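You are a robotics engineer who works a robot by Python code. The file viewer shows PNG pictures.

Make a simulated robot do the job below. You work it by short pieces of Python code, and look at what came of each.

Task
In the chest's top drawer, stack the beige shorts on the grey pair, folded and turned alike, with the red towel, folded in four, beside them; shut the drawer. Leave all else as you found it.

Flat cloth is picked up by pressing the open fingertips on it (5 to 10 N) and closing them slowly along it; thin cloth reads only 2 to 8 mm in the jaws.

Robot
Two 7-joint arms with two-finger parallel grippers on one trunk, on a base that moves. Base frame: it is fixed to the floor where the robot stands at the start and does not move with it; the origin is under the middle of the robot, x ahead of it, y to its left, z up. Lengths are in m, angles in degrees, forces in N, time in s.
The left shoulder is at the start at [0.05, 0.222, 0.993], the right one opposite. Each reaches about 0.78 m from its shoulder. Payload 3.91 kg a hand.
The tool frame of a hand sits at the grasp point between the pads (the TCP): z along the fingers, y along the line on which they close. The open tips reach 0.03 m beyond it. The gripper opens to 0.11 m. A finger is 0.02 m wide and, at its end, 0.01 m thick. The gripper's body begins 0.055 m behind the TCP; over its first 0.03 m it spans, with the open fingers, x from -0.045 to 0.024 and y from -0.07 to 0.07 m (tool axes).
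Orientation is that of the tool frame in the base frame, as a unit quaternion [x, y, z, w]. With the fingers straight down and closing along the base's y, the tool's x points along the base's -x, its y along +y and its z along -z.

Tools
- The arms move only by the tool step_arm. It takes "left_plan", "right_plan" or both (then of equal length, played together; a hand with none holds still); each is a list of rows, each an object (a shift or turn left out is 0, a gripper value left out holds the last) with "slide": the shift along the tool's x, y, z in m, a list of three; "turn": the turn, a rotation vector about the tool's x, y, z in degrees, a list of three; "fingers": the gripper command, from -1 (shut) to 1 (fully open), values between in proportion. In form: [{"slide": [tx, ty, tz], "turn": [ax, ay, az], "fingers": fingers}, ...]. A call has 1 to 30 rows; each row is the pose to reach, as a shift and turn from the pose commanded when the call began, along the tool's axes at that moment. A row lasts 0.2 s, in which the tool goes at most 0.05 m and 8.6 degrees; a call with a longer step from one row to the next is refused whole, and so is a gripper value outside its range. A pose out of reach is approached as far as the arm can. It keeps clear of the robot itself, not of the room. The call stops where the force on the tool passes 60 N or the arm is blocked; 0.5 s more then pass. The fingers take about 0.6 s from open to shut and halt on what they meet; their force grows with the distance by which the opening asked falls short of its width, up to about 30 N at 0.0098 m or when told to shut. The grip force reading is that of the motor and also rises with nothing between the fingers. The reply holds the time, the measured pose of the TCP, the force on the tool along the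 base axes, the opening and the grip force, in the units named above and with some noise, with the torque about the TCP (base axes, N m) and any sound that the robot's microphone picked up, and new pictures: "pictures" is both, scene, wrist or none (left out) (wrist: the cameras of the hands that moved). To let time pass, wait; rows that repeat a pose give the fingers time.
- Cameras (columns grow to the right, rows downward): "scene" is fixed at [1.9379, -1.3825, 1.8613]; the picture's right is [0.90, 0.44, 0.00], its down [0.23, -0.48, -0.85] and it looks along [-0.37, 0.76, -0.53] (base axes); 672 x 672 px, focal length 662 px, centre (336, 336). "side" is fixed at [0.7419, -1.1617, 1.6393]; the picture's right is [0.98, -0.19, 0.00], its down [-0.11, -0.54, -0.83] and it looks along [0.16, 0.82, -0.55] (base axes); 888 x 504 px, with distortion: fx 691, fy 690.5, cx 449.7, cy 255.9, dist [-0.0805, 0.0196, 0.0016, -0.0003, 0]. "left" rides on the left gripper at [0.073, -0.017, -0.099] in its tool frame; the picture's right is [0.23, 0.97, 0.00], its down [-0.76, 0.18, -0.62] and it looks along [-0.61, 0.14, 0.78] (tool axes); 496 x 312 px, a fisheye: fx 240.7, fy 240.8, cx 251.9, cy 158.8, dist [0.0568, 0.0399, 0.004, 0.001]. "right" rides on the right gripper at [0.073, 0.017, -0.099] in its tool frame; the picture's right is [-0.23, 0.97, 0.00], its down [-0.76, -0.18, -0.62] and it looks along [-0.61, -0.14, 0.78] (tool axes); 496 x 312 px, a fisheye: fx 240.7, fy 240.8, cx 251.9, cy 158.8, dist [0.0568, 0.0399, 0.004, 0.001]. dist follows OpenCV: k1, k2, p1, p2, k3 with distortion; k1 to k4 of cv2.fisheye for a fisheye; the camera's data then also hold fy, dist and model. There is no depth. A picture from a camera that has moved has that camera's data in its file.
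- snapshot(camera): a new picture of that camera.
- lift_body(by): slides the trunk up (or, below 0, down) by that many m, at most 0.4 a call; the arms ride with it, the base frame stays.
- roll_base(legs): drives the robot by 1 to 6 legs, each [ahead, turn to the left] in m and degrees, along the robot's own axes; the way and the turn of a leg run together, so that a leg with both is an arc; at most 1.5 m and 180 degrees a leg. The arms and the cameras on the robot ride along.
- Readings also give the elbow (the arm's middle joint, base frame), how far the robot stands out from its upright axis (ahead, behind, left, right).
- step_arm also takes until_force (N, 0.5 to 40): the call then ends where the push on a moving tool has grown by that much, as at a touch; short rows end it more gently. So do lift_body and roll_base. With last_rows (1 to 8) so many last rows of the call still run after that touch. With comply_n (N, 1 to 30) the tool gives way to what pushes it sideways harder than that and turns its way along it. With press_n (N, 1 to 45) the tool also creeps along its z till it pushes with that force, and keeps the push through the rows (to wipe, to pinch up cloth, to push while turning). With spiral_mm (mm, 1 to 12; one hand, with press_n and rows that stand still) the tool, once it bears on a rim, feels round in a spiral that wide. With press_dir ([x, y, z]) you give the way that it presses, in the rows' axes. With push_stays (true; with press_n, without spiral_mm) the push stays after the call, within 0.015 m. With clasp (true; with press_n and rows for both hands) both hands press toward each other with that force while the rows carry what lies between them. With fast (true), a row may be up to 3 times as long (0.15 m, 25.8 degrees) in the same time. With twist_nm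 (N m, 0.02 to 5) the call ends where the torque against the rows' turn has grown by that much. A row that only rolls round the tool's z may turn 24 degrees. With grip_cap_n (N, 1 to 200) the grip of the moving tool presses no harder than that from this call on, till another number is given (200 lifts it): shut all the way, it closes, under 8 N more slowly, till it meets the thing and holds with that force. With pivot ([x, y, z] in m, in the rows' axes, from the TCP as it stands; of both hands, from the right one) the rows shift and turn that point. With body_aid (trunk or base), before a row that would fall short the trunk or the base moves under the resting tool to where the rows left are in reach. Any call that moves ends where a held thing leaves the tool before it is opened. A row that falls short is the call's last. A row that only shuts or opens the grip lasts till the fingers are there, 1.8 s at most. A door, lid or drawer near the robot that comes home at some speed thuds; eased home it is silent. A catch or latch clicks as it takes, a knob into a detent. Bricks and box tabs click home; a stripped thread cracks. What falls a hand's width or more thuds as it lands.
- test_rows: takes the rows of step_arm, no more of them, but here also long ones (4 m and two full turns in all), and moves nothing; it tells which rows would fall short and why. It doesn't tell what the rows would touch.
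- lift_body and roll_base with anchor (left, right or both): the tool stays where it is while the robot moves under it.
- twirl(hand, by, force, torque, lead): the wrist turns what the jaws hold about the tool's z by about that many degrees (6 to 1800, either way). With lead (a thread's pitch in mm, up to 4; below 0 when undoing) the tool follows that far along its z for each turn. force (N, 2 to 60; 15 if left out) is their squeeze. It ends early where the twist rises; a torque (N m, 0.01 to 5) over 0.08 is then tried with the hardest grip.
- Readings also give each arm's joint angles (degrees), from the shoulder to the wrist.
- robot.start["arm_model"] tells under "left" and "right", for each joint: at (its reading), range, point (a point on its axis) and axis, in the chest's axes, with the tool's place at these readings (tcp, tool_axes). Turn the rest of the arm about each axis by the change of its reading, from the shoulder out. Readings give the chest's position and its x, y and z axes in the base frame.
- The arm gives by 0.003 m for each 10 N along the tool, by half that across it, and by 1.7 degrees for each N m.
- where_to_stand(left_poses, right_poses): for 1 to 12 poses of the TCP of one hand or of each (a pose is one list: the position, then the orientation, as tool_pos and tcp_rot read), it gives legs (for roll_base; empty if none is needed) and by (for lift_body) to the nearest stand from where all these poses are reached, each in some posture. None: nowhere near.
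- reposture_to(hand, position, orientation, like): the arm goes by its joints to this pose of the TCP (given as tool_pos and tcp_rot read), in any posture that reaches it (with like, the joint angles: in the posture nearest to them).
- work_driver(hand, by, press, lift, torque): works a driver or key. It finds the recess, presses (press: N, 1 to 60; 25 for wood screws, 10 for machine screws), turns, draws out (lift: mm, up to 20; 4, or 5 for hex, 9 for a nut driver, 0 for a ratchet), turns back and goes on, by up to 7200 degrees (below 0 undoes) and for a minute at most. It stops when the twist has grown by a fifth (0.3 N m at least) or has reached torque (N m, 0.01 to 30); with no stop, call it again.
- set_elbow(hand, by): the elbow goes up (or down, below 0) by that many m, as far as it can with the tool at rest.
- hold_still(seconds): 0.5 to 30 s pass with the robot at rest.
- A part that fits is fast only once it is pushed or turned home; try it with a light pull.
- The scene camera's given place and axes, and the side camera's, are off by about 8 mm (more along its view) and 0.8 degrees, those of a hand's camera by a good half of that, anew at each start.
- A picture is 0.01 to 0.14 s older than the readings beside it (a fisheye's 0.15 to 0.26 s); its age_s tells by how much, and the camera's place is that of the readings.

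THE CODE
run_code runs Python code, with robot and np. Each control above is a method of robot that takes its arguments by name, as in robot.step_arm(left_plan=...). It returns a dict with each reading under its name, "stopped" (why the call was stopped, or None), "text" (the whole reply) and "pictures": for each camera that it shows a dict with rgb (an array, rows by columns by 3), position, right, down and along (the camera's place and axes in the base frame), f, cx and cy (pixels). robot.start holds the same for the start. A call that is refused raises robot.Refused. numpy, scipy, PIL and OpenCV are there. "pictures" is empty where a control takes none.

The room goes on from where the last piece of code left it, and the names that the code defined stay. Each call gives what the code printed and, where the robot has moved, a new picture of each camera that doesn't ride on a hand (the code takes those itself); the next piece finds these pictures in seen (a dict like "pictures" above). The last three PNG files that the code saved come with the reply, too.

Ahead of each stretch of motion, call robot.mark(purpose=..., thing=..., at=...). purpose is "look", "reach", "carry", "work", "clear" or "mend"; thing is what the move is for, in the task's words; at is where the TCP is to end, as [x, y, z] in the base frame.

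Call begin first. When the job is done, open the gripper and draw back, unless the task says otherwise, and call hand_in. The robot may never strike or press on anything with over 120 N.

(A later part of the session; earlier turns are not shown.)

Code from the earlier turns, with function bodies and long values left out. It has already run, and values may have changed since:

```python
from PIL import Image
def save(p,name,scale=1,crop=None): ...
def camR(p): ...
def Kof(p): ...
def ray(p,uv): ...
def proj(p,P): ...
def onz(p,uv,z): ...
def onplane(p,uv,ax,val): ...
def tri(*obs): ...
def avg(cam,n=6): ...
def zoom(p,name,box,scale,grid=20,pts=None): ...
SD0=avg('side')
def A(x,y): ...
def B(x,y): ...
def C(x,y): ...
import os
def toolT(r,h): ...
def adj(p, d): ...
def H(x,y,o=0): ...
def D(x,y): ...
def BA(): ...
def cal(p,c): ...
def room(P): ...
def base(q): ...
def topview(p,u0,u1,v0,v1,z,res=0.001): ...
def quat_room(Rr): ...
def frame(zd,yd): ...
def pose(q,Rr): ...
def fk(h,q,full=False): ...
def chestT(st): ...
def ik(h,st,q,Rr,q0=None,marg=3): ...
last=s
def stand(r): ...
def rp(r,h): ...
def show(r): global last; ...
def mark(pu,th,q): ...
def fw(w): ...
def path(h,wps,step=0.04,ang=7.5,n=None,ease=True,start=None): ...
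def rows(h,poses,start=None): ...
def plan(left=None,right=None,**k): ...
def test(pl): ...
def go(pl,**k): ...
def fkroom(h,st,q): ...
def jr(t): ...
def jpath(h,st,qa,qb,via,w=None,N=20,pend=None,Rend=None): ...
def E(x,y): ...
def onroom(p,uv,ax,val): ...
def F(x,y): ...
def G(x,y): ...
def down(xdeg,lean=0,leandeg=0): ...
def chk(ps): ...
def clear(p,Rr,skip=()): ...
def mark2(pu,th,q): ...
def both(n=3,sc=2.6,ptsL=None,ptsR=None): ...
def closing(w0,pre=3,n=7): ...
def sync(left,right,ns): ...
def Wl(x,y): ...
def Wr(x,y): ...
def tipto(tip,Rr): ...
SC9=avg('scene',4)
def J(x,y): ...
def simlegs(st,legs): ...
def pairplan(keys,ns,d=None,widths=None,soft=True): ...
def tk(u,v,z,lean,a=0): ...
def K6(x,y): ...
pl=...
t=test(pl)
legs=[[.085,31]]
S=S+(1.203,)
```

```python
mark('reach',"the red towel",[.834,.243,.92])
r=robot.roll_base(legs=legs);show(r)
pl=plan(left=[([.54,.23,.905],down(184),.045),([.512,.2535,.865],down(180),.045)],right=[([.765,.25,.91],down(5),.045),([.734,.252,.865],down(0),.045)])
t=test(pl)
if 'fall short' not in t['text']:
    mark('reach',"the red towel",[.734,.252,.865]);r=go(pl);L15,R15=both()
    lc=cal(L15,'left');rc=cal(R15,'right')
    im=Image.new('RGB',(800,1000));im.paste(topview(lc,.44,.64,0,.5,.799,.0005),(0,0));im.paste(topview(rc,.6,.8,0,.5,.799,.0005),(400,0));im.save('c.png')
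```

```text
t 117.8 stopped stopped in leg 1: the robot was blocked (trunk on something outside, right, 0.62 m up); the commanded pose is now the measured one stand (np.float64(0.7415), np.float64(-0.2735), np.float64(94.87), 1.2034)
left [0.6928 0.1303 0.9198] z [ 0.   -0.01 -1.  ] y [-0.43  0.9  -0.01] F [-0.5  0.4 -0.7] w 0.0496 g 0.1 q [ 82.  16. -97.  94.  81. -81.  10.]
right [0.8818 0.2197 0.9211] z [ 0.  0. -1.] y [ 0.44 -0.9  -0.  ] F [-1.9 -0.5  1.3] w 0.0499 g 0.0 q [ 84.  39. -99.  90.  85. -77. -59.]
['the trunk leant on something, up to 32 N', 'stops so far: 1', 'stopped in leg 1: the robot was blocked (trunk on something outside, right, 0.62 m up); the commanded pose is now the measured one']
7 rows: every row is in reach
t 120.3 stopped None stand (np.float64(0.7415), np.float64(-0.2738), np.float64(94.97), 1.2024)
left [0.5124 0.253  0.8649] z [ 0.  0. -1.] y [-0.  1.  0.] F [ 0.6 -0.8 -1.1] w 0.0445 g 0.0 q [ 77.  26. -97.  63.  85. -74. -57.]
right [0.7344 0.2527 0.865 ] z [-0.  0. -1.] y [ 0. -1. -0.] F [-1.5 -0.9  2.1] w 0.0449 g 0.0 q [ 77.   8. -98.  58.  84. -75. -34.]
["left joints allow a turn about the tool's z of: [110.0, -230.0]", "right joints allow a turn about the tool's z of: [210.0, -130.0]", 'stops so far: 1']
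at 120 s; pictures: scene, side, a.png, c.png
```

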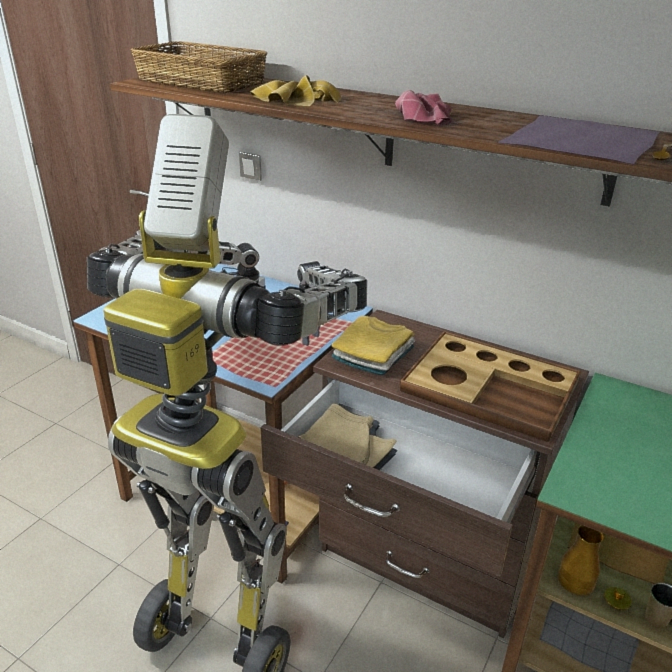

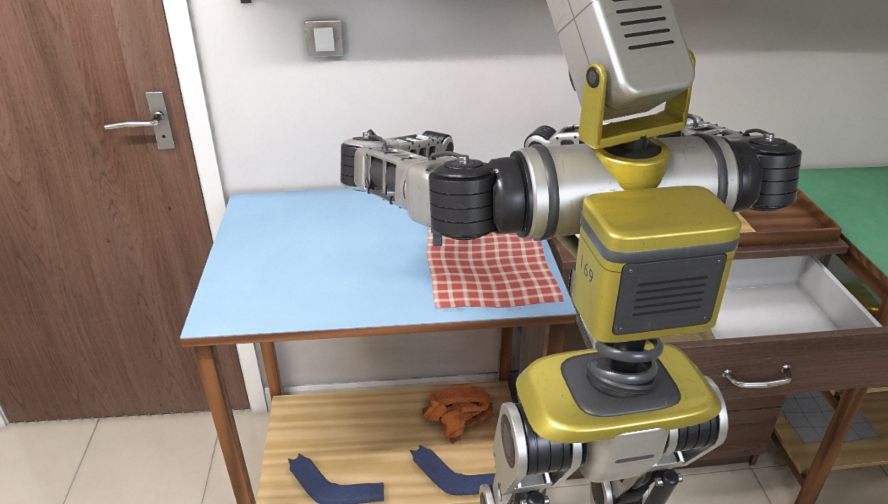

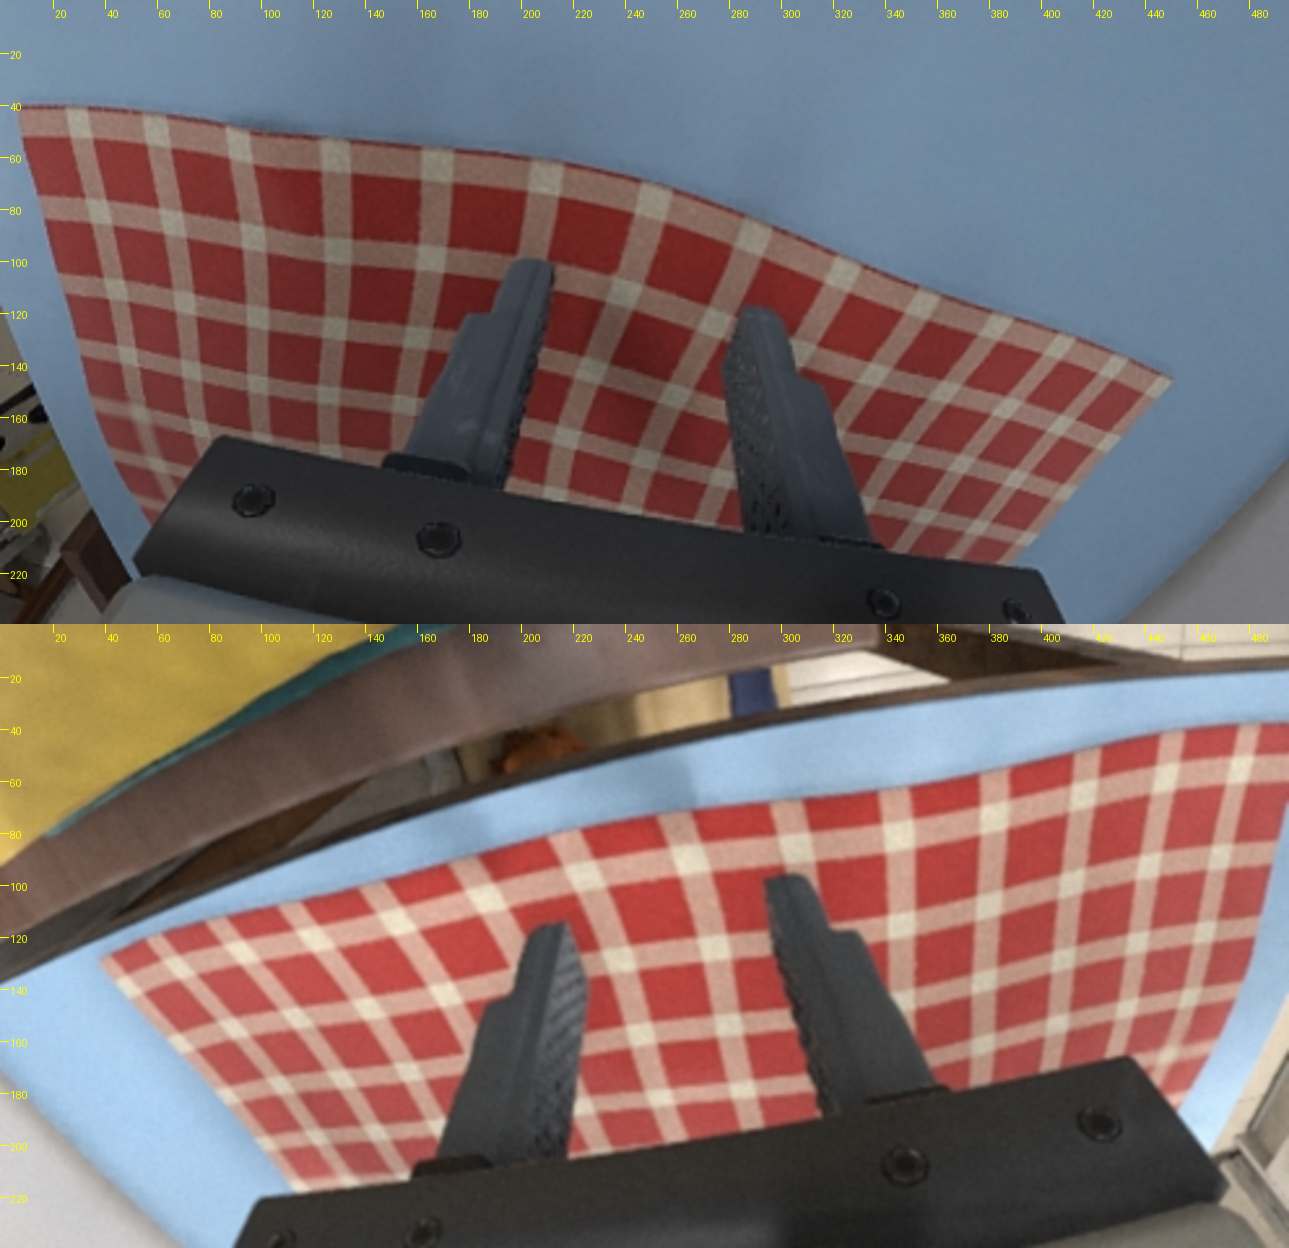

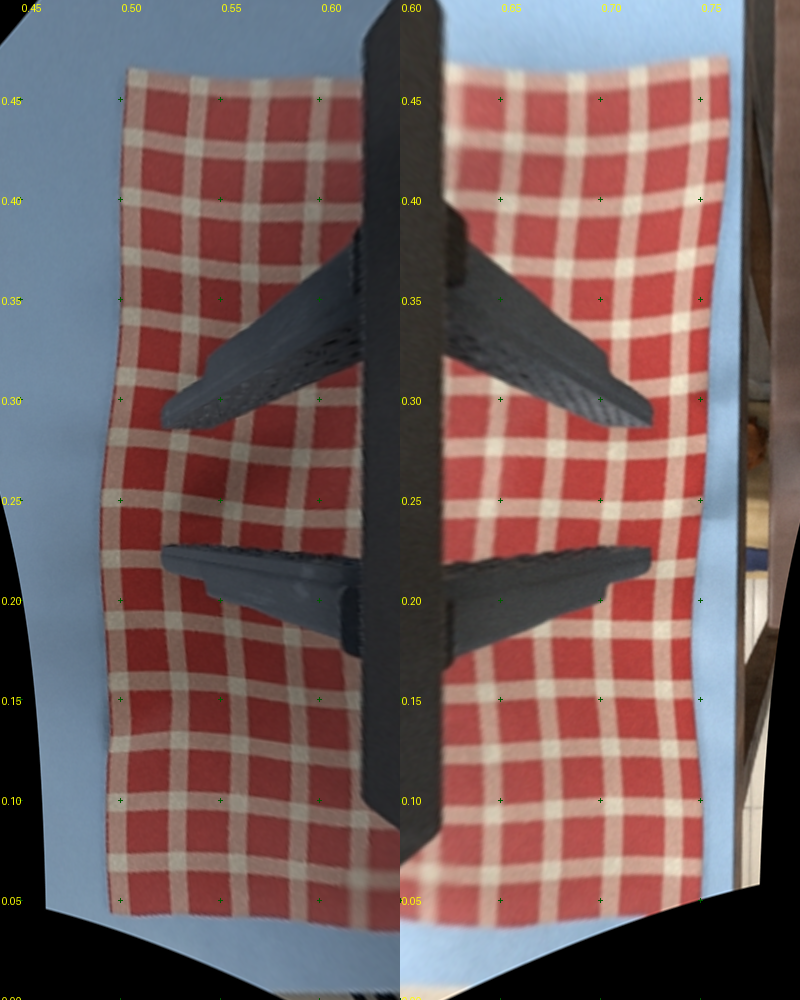

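```python
mark('reach',"the red towel",[.733,.2545,.83])
r=go(plan(left=[([.511,.2545,.836],down(180))],right=[([.733,.2545,.836],down(0))],step=.015))
mark('work',"the red towel",[.733,.2545,.83])
r=go({'left_plan':closing(.045,5,7),'right_plan':closing(.045,5,7)},press_n=7)
L16,R16=both()
```

```text
t 121.3 stopped None stand (np.float64(0.7415), np.float64(-0.2738), np.float64(94.97), 1.2025)
left [0.5111 0.2547 0.8362] z [ 0. -0. -1.] y [-0.  1. -0.] F [-0.6 -0.7  0.3] w 0.0445 g 0.0 q [ 74.  24. -97.  58.  84. -71. -59.]
right [0.7334 0.2543 0.8357] z [ 0.  0. -1.] y [ 0. -1.  0.] F [-1.  -0.7  1.6] w 0.0449 g 0.1 q [ 74.   6. -98.  52.  82. -72. -36.]
["left joints allow a turn about the tool's z of: [110.0, -230.0]", "right joints allow a turn about the tool's z of: [210.0, -130.0]", 'stops so far: 1']
t 132.5 stopped None stand (np.float64(0.7415), np.float64(-0.2738), np.float64(94.97), 1.2025)
left [0.5113 0.2546 0.8316] z [-0.    0.01 -1.  ] y [0.   1.   0.01] F [ 1.1 -1.2  7.5] w 0.0024 g 25.4 q [ 73.  24. -97.  58.  84. -70. -59.]
right [0.732  0.2542 0.8319] z [-0.  0. -1.] y [-0. -1. -0.] F [-4.3 -0.4  7. ] w 0.0022 g 29.9 q [ 73.   5. -97.  51.  82. -72. -37.]
["left joints allow a turn about the tool's z of: [110.0, -230.0]", "right joints allow a turn about the tool's z of: [210.0, -130.0]", 'stops so far: 1']
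at 133 s; pictures: scene, side, a.png
```

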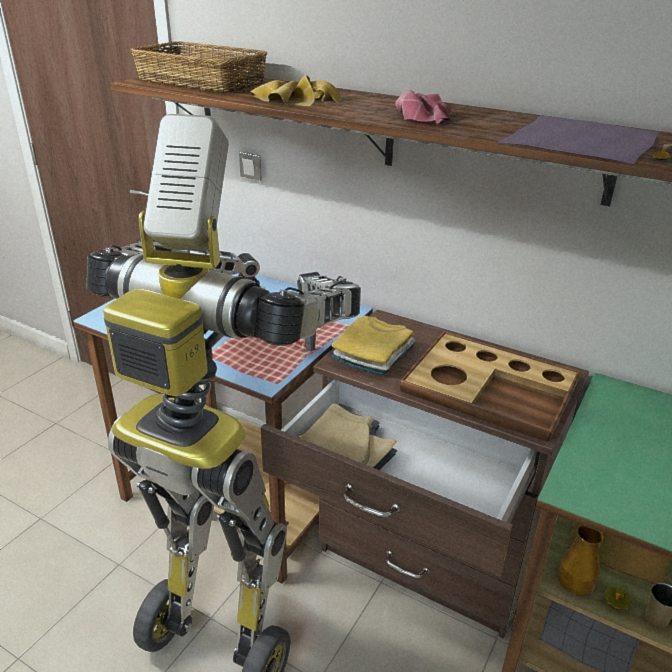

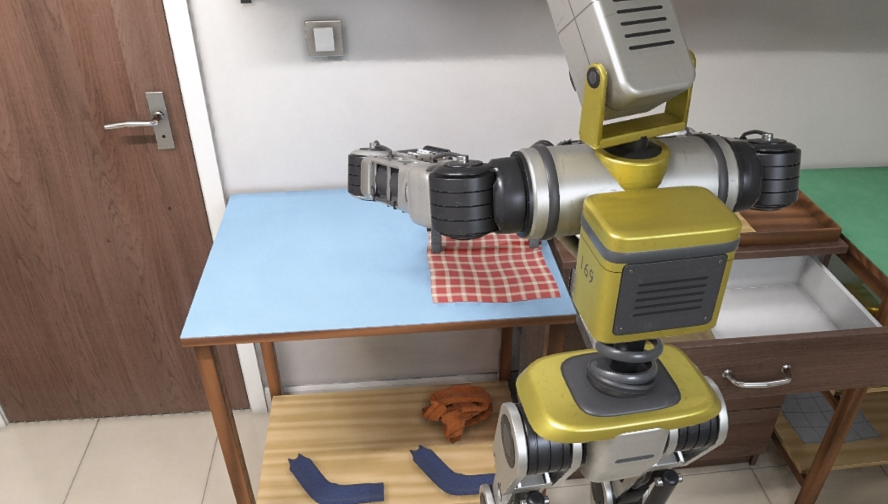

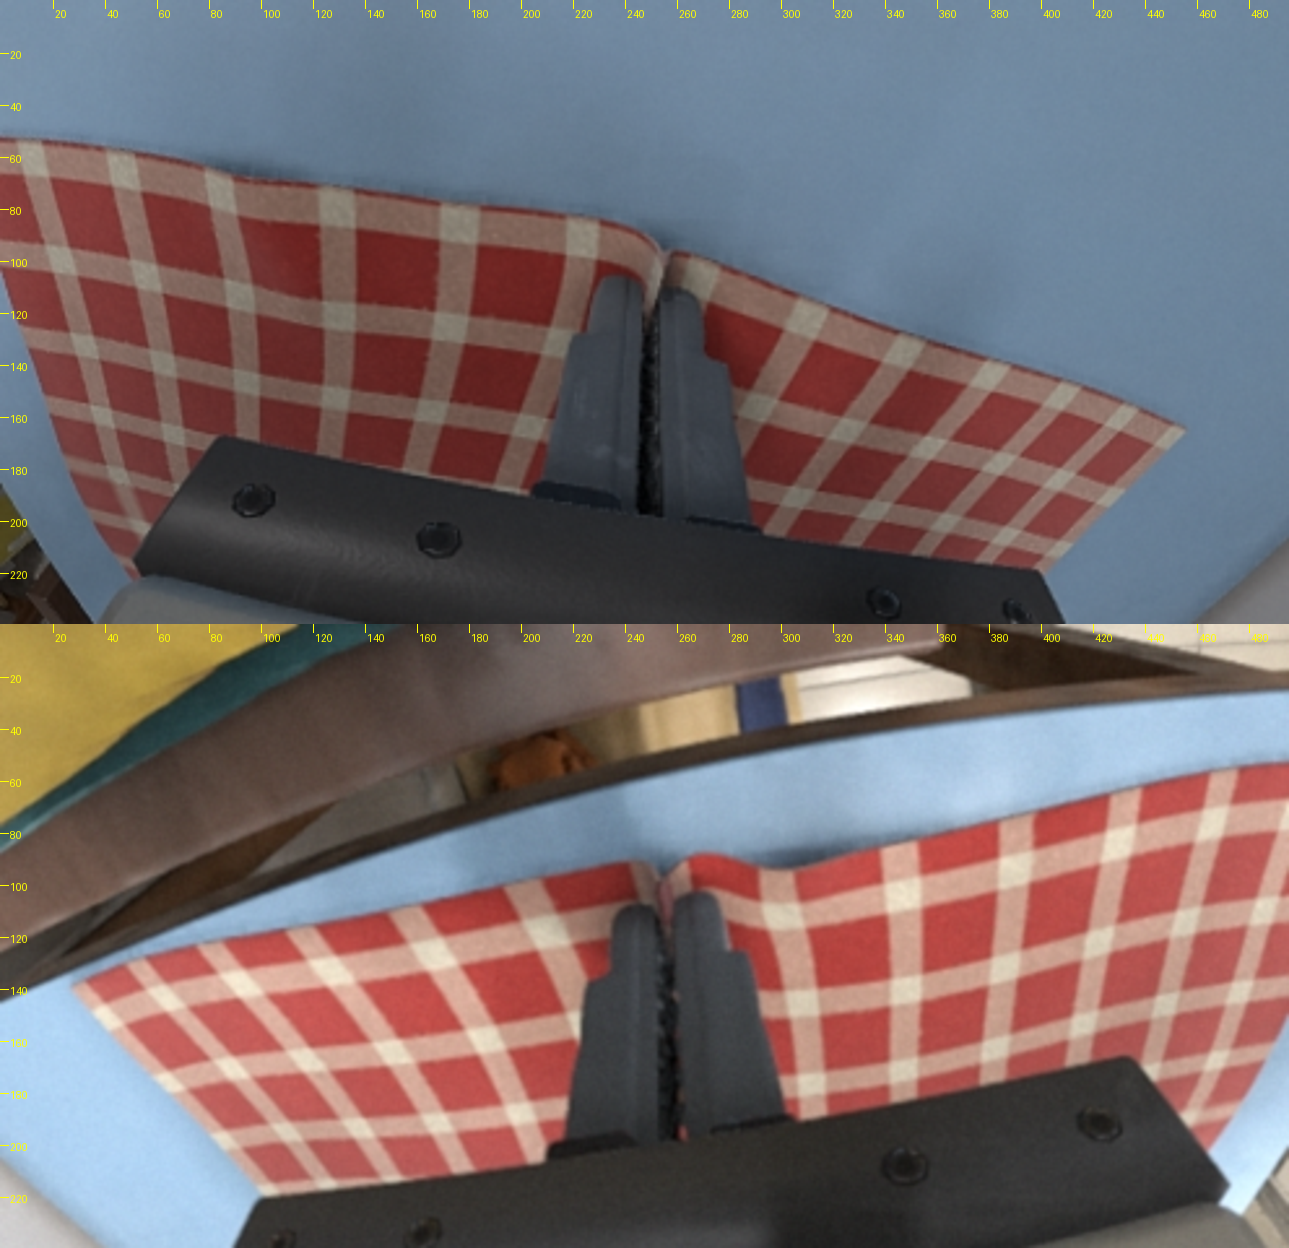

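```python
pl=pairplan([tk(.620,.258,.93,3),tk(.615,.315,1.008,14)],[7,6],d=.223);t=test(pl)
if 'fall short' not in t['text']:
    mark('work',"the red towel",[.726,.308,1.037]);r=go(pl);L17,R17=both();SC17=avg('scene',3);zoom(SC17,'b.png',(190,230,390,410),5)
```

```text
steps (np.float64(0.024), np.float64(2.6)) (np.float64(0.024), np.float64(2.6)) clear (0.009, 'table') (0.009, 'table')
13 rows: every row is in reach
t 135.6 stopped None stand (np.float64(0.7415), np.float64(-0.2738), np.float64(94.97), 1.2065)
left [0.5028 0.3095 1.0324] z [-0.    0.23 -0.97] y [-0.    0.97  0.23] F [ 1.4 -1.3  1.1] w 0.0024 g 24.7 q [ 91.  29. -90.  67.  83. -80. -56.]
right [0.7264 0.3092 1.0335] z [ 0.01  0.23 -0.97] y [-0.   -0.97 -0.23] F [-2.7 -0.3 -0.4] w 0.0022 g 30.0 q [ 92.   8. -91.  60.  81. -83. -33.]
["left joints allow a turn about the tool's z of: [110.0, -230.0]", "right joints allow a turn about the tool's z of: [210.0, -140.0]", 'stops so far: 1']
at 137 s; pictures: scene, side, a.png, b.png
```

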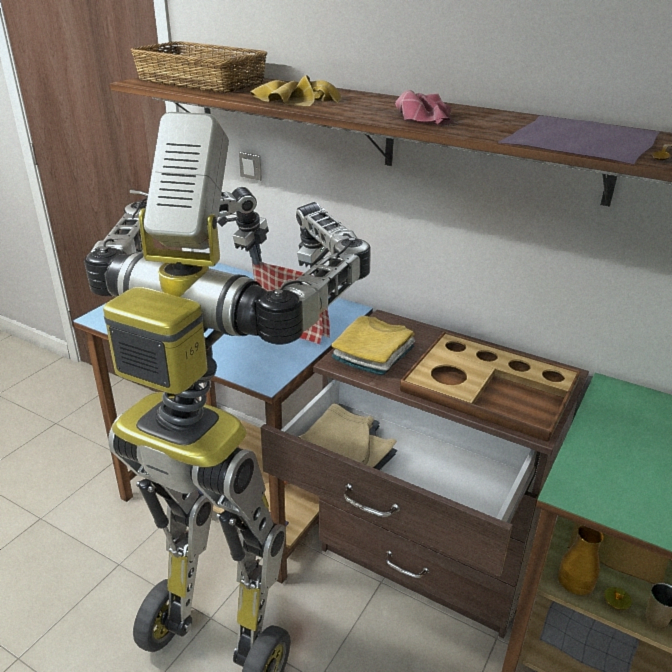

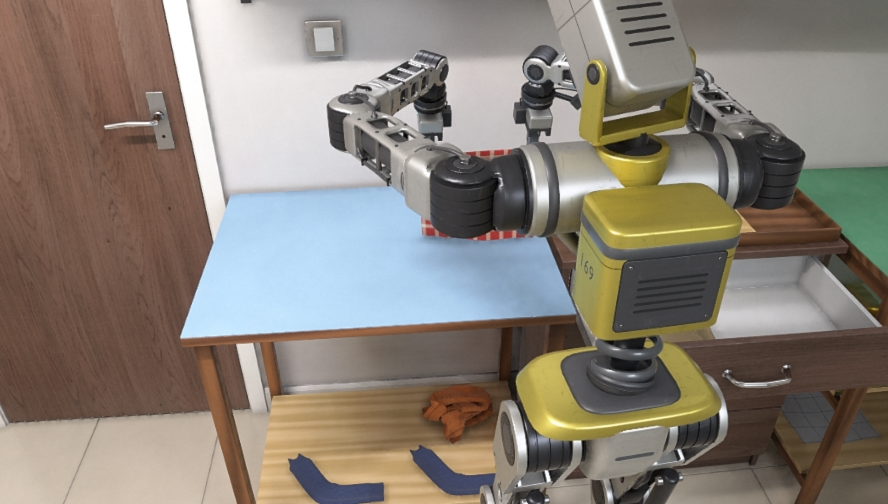

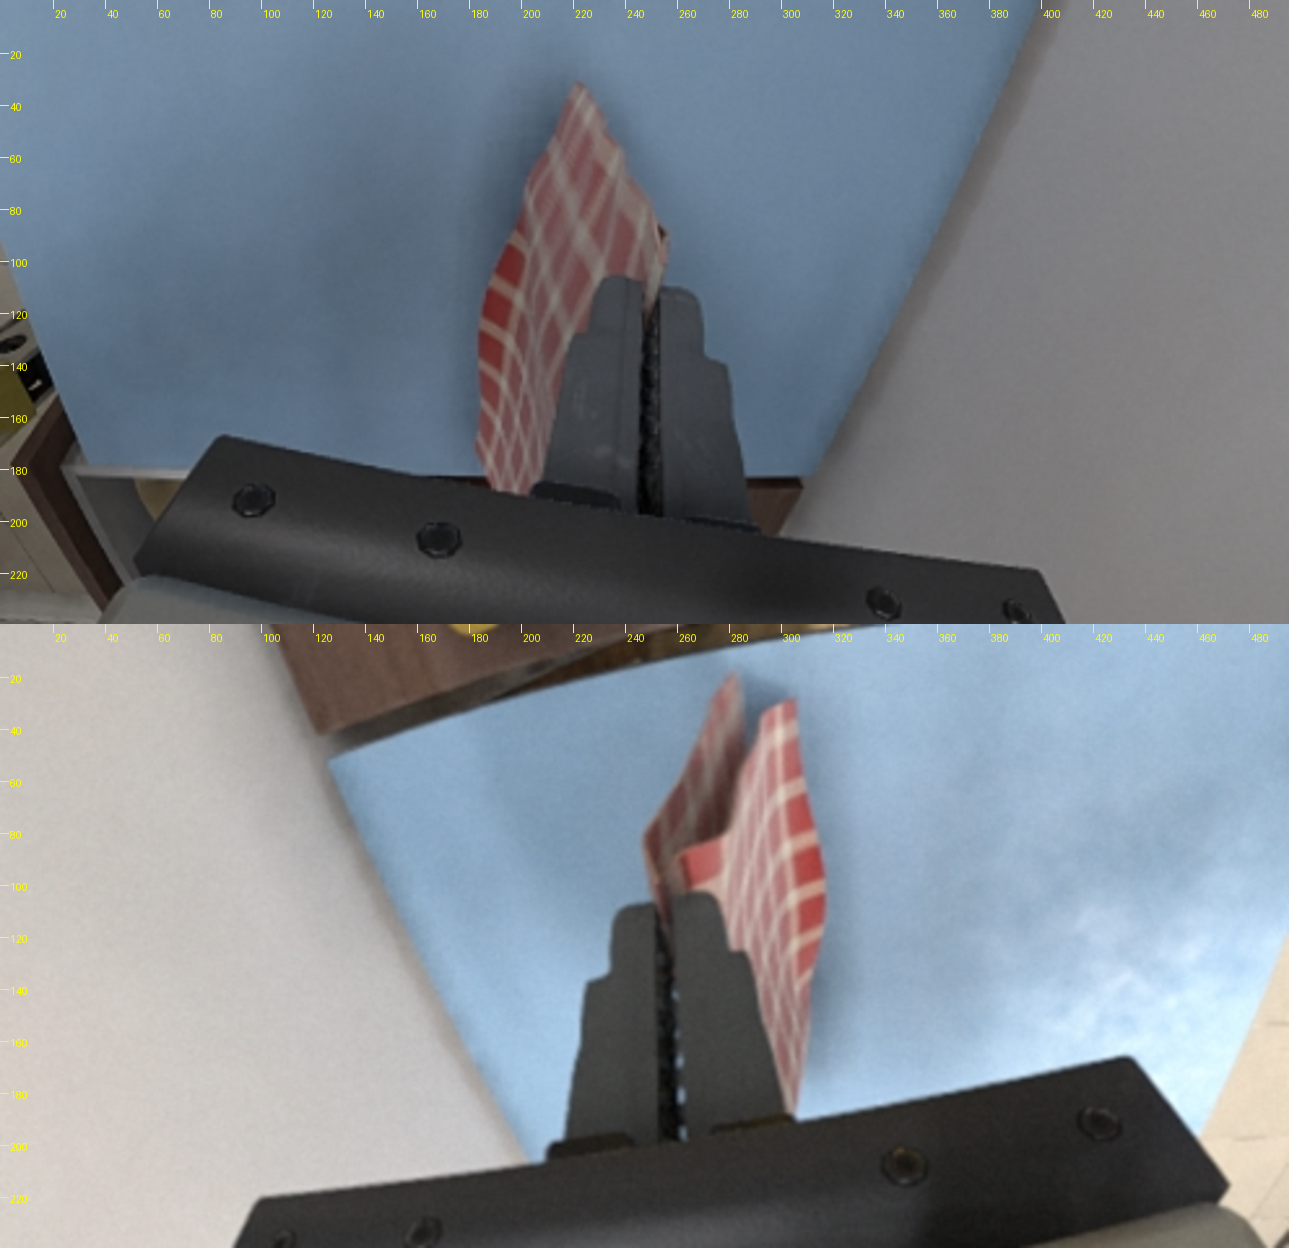

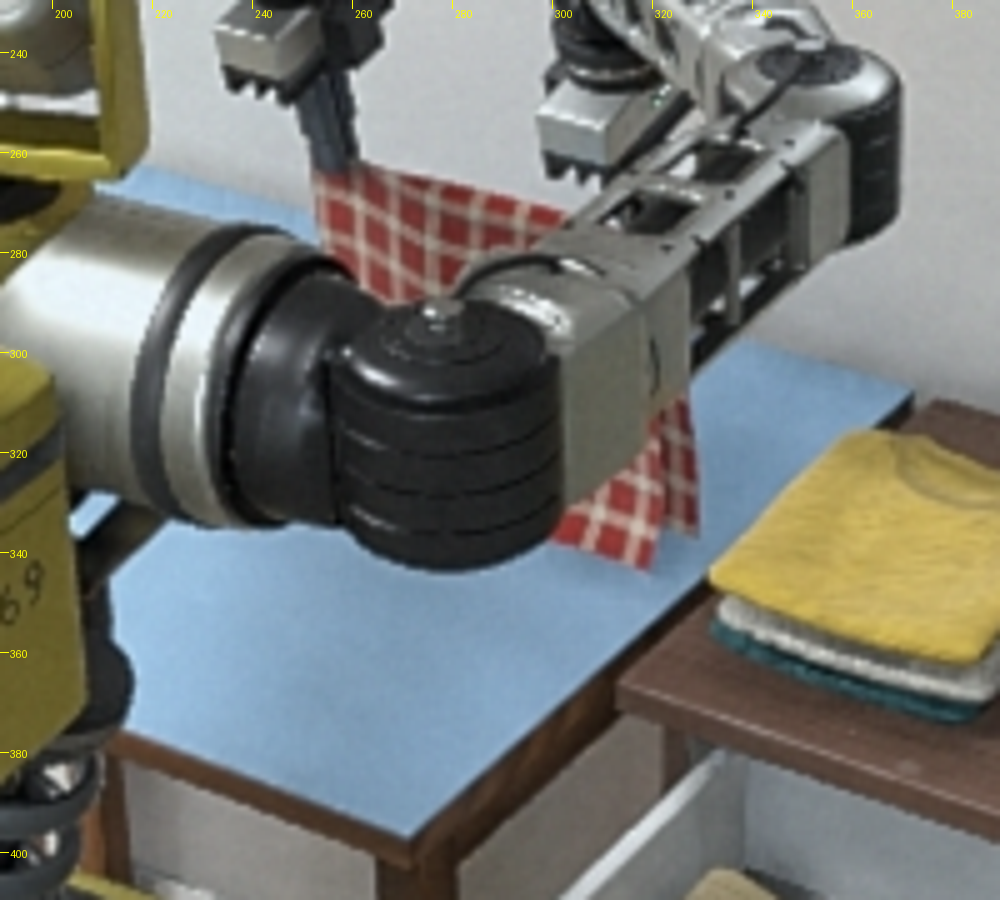

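```python
pl=pairplan([tk(.615,.262,.978,18),tk(.615,.188,.925,24),tk(.615,.125,.86,30),tk(.615,.083,.814,34)],[4,4,4,4],d=.223);t=test(pl)
if 'fall short' not in t['text']:
    mark('work',"the red towel",[.726,.066,.839]);r=go(pl);L18,R18=both()
    lc=cal(L18,'left');rc=cal(R18,'right')
    im=Image.new('RGB',(1000,875));im.paste(topview(lc,.44,.64,0,.35,.801,.0004),(0,0));im.paste(topview(rc,.6,.8,0,.35,.801,.0004),(500,0));im.save('c.png')
```

```text
steps (np.float64(0.025), np.float64(1.6)) (np.float64(0.025), np.float64(1.6)) clear (0.0, 'table') (0.0, 'table')
16 rows: every row is in reach
t 140.5 stopped None stand (np.float64(0.7415), np.float64(-0.2738), np.float64(94.97), 1.2036)
left [0.5039 0.0664 0.8386] z [ 0.    0.56 -0.83] y [-0.01  0.83  0.56] F [ 0.7 -0.3 -2. ] w 0.0024 g 24.7 q [  60.   60. -108.  128.   12.  -63.    0.]
right [0.7265 0.0665 0.8384] z [-0.    0.56 -0.83] y [-0.   -0.83 -0.56] F [-1.5  0.2  1. ] w 0.0022 g 29.3 q [  72.   11. -118.  114.   29.  -88.   34.]
["left joints allow a turn about the tool's z of: [200.0, -260.0]", "right joints allow a turn about the tool's z of: [200.0, -240.0]", 'stops so far: 1']
at 140 s; pictures: scene, side, a.png, c.png
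```

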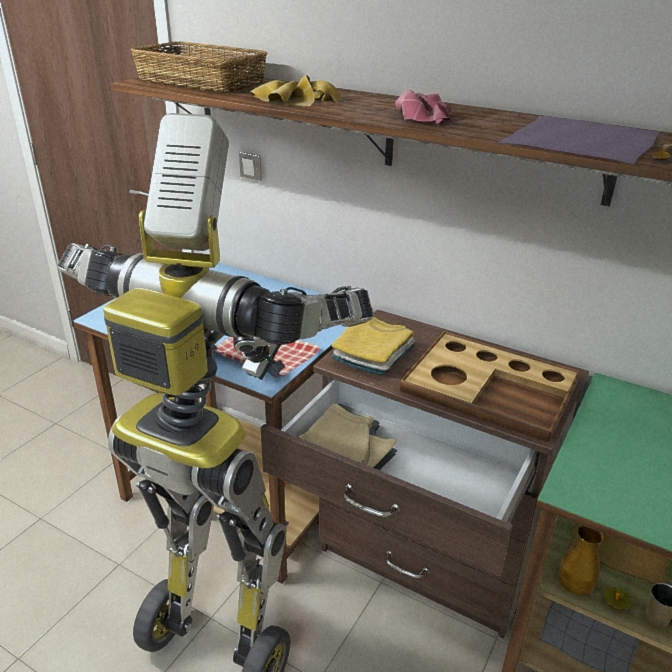

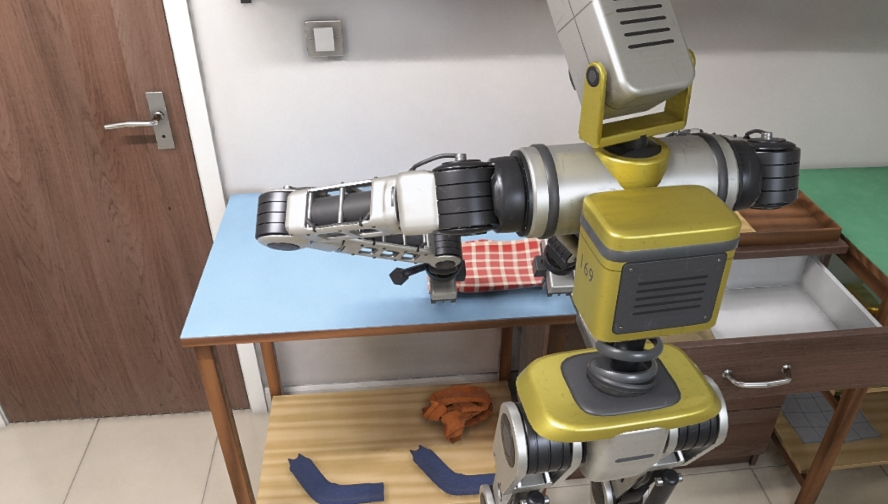

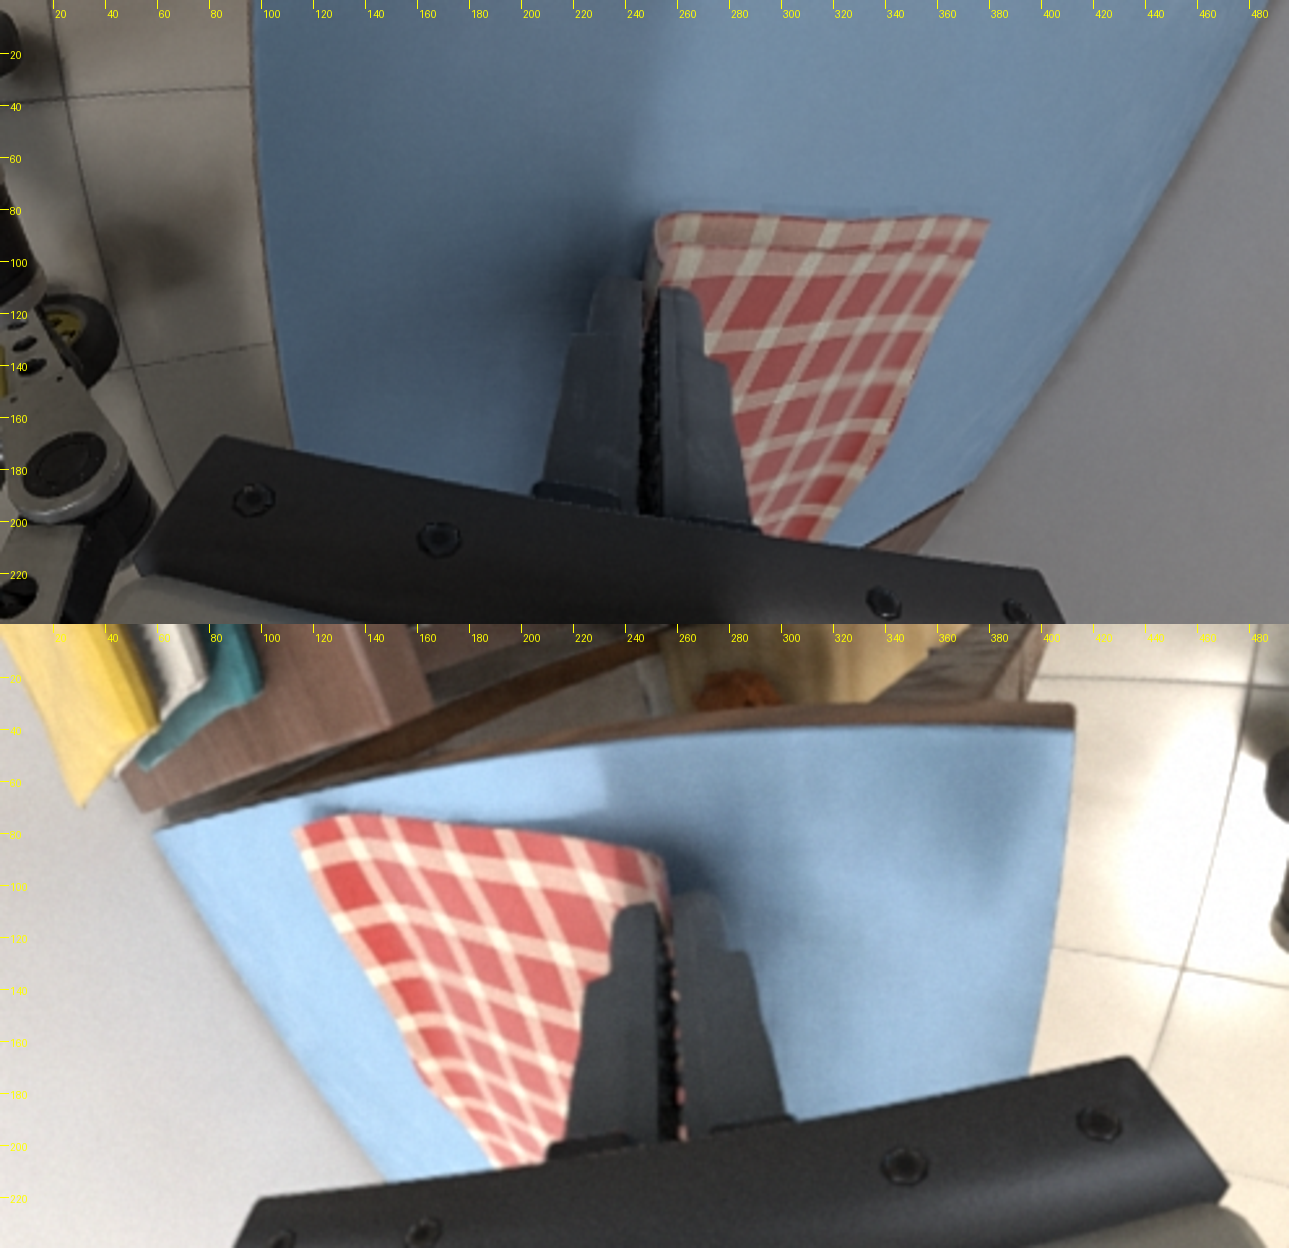

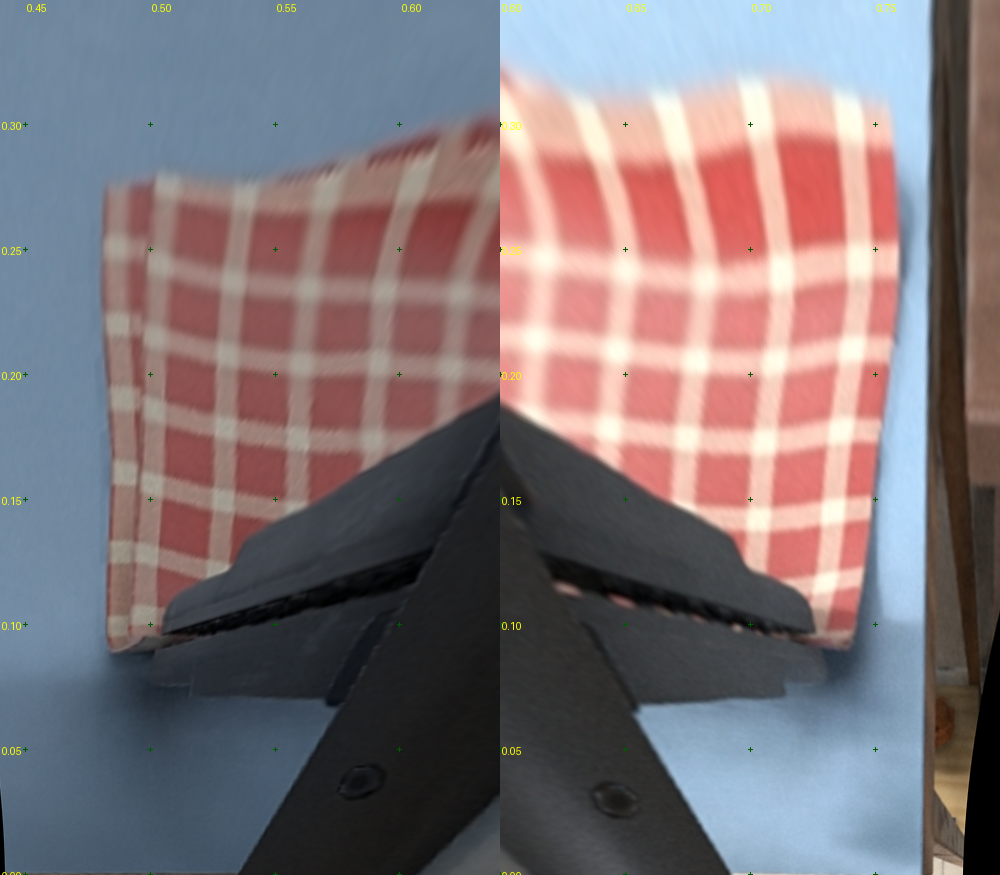

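```python
SC18=avg('scene',6);SD18=avg('side',4)
zoom(SC18,'a.png',(200,315,340,395),9,grid=10);zoom(SD18,'b.png',(420,220,580,310),8,grid=10)
zoom(R18,'t1.png',(90,50,270,220),5);zoom(L18,'t2.png',(240,60,400,220),5)
im=Image.new('RGB',(1700,850));im.paste(Image.open('t2.png'),(0,0));im.paste(Image.open('t1.png'),(800,0));im.save('c.png');os.remove('t1.png');os.remove('t2.png')
```

```text
at 140 s; pictures: a.png, b.png, c.png
```

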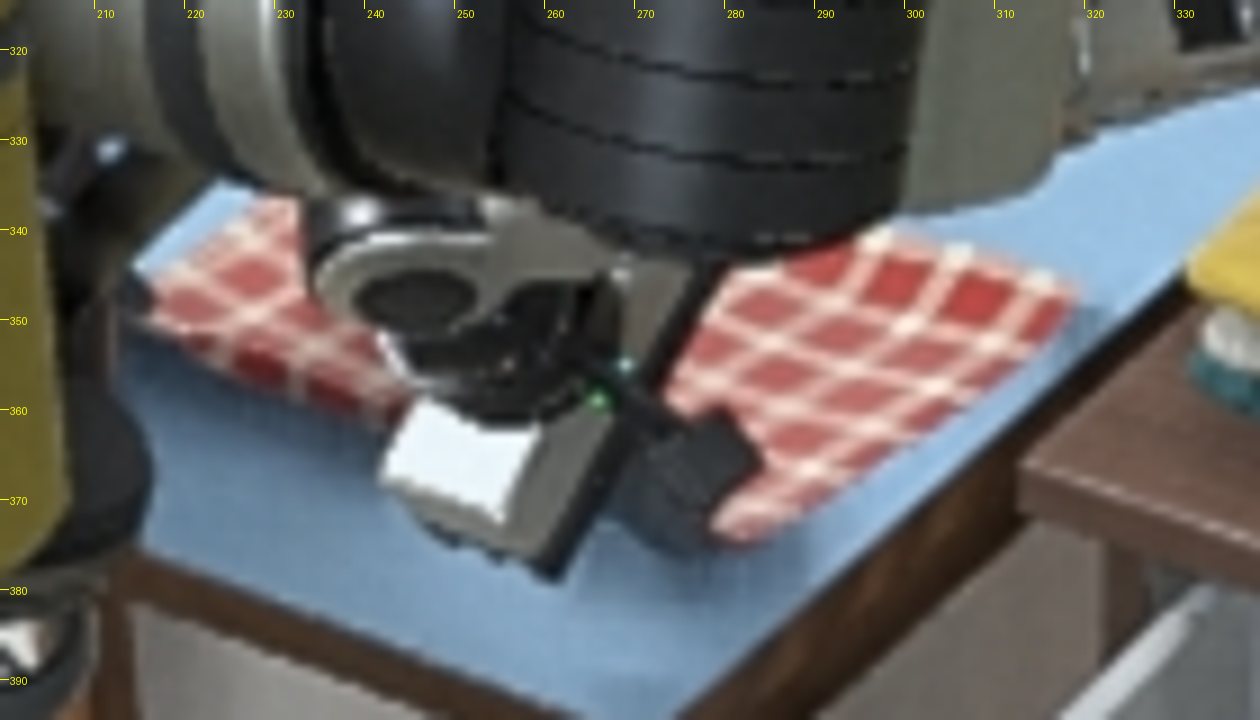

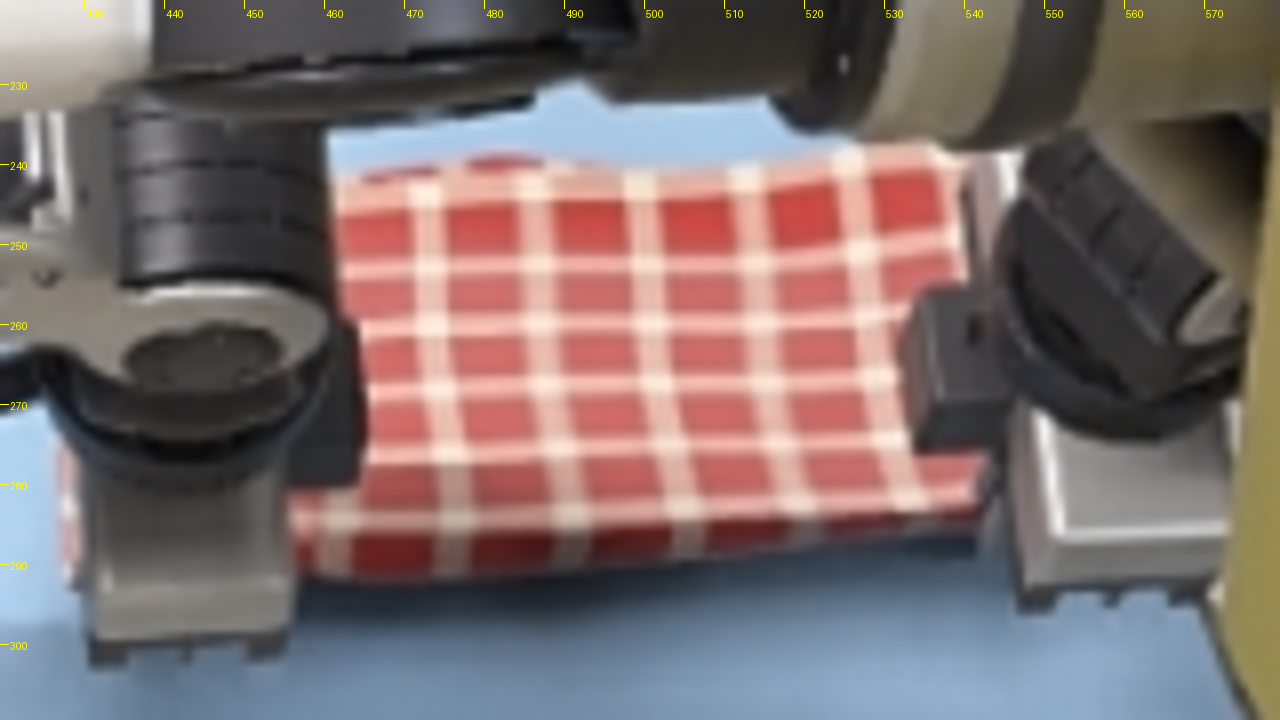

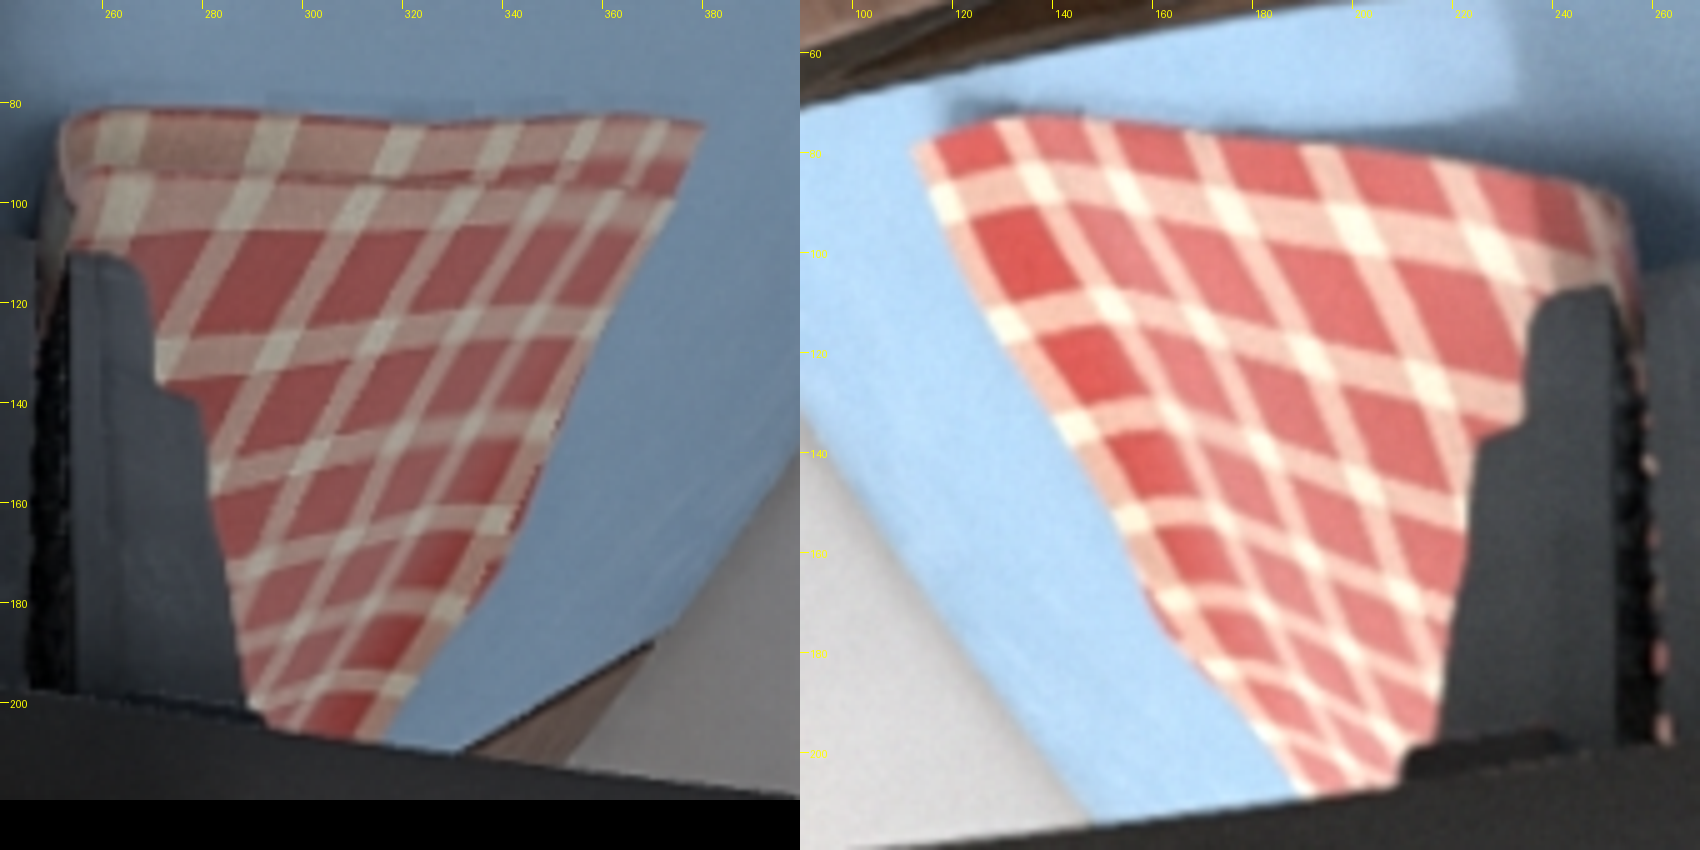

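```python
s17=cal(SC17,'scene');rc=cal(R17,'right');lc=cal(L17,'left')
def M5(x,y): return (190+x/5-.5,230+y/5-.5)
for n,o in(('near right corner',[(rc,Wr(795,699)),(s17,M5(650,570))]),('far right corner',[(rc,Wr(738,675)),(s17,M5(698,537))]),('near right corner L',[(rc,Wr(795,699)),(lc,Wl(477,448))])):
    P,e=tri(*o);print(n,room(P).round(3),e)
s18=cal(SC18,'scene');r18=cal(R18,'right')
P,e=tri((r18,(111.5,78.5)),(s18,(200+1078/9-.5,315+290/9-.5)));print('now top right corner',room(P).round(3),e)
zoom(L17,'t1.png',(160,20,280,200),5);zoom(R17,'t2.png',(230,10,340,190),5)
im=Image.new('RGB',(1150,900));im.paste(Image.open('t1.png'),(0,0));im.paste(Image.open('t2.png'),(600,0));im.save('c.png');os.remove('t1.png');os.remove('t2.png')
```

```text
near right corner [0.74  0.295 0.801] [0.0018, 0.0018]
far right corner [0.759 0.318 0.819] [0.0023, 0.0023]
near right corner L [0.739 0.294 0.801] [0.0003, 0.0003]
now top right corner [0.763 0.259 0.818] [0.0008, 0.0008]
at 140 s; pictures: c.png
```

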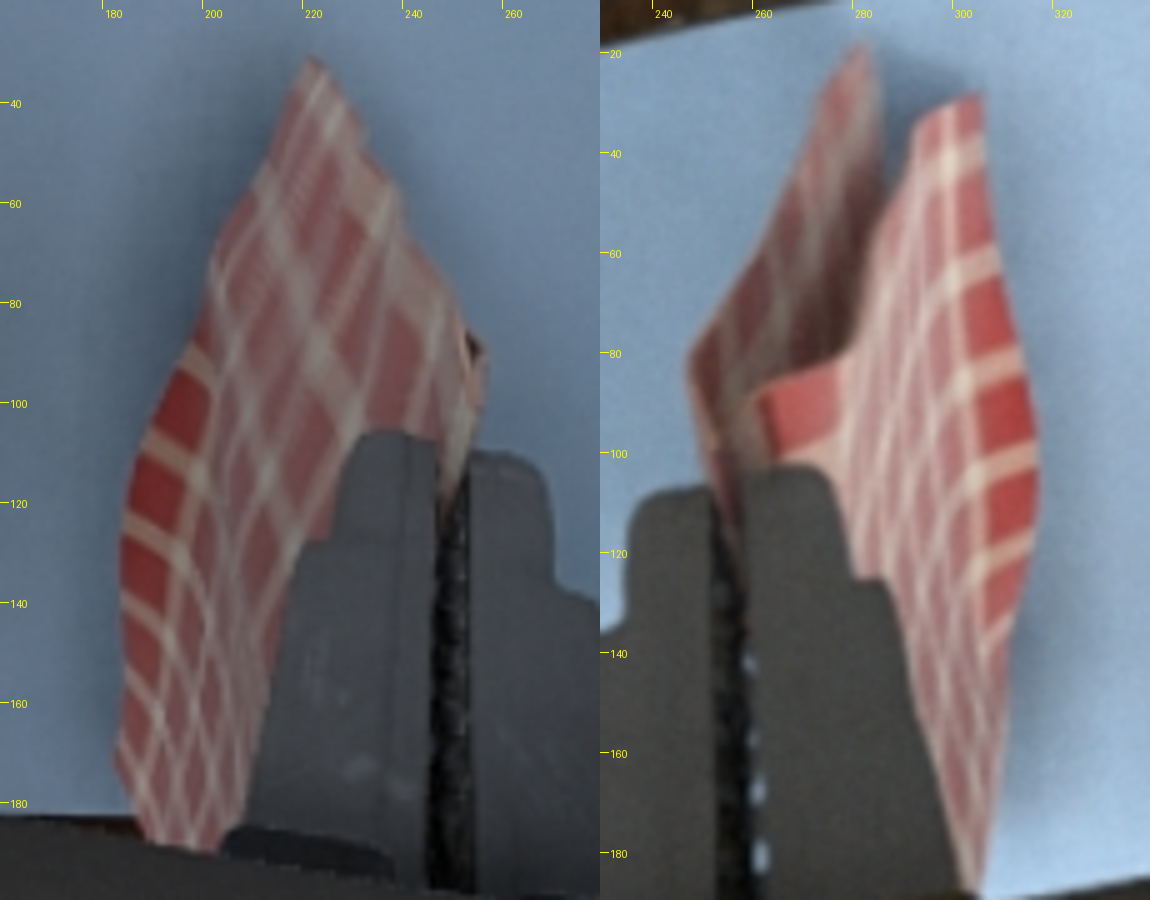

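```python
pl=pairplan([tk(.612,.15,.93,24),tk(.610,.305,1.038,14)],[5,7],d=.223);t=test(pl)
if 'fall short' not in t['text']:
    mark('mend',"the red towel",[.722,.298,1.067]);r=go(pl);L19,R19=both();SC19=avg('scene',3);zoom(SC19,'b.png',(190,230,390,410),5)
```

```text
steps (np.float64(0.037), np.float64(2.6)) (np.float64(0.037), np.float64(2.6)) clear (0.006, 'table') (0.006, 'table')
12 rows: every row is in reach
t 143.4 stopped None stand (np.float64(0.7415), np.float64(-0.2739), np.float64(94.97), 1.2026)
left [0.5003 0.2963 1.0683] z [-0.    0.25 -0.97] y [0.   0.97 0.25] F [ 0.3 -0.9  0.4] w 0.0024 g 24.6 q [ 96.  32. -90.  72.  85. -83. -55.]
right [0.721  0.2989 1.0669] z [-0.    0.24 -0.97] y [ 0.   -0.97 -0.24] F [-1.7 -2.6  2. ] w 0.0022 g 29.8 q [ 96.   9. -90.  63.  83. -86. -31.]
["left joints allow a turn about the tool's z of: [110.0, -230.0]", "right joints allow a turn about the tool's z of: [200.0, -140.0]", 'stops so far: 1']
at 145 s; pictures: scene, side, a.png, b.png
```

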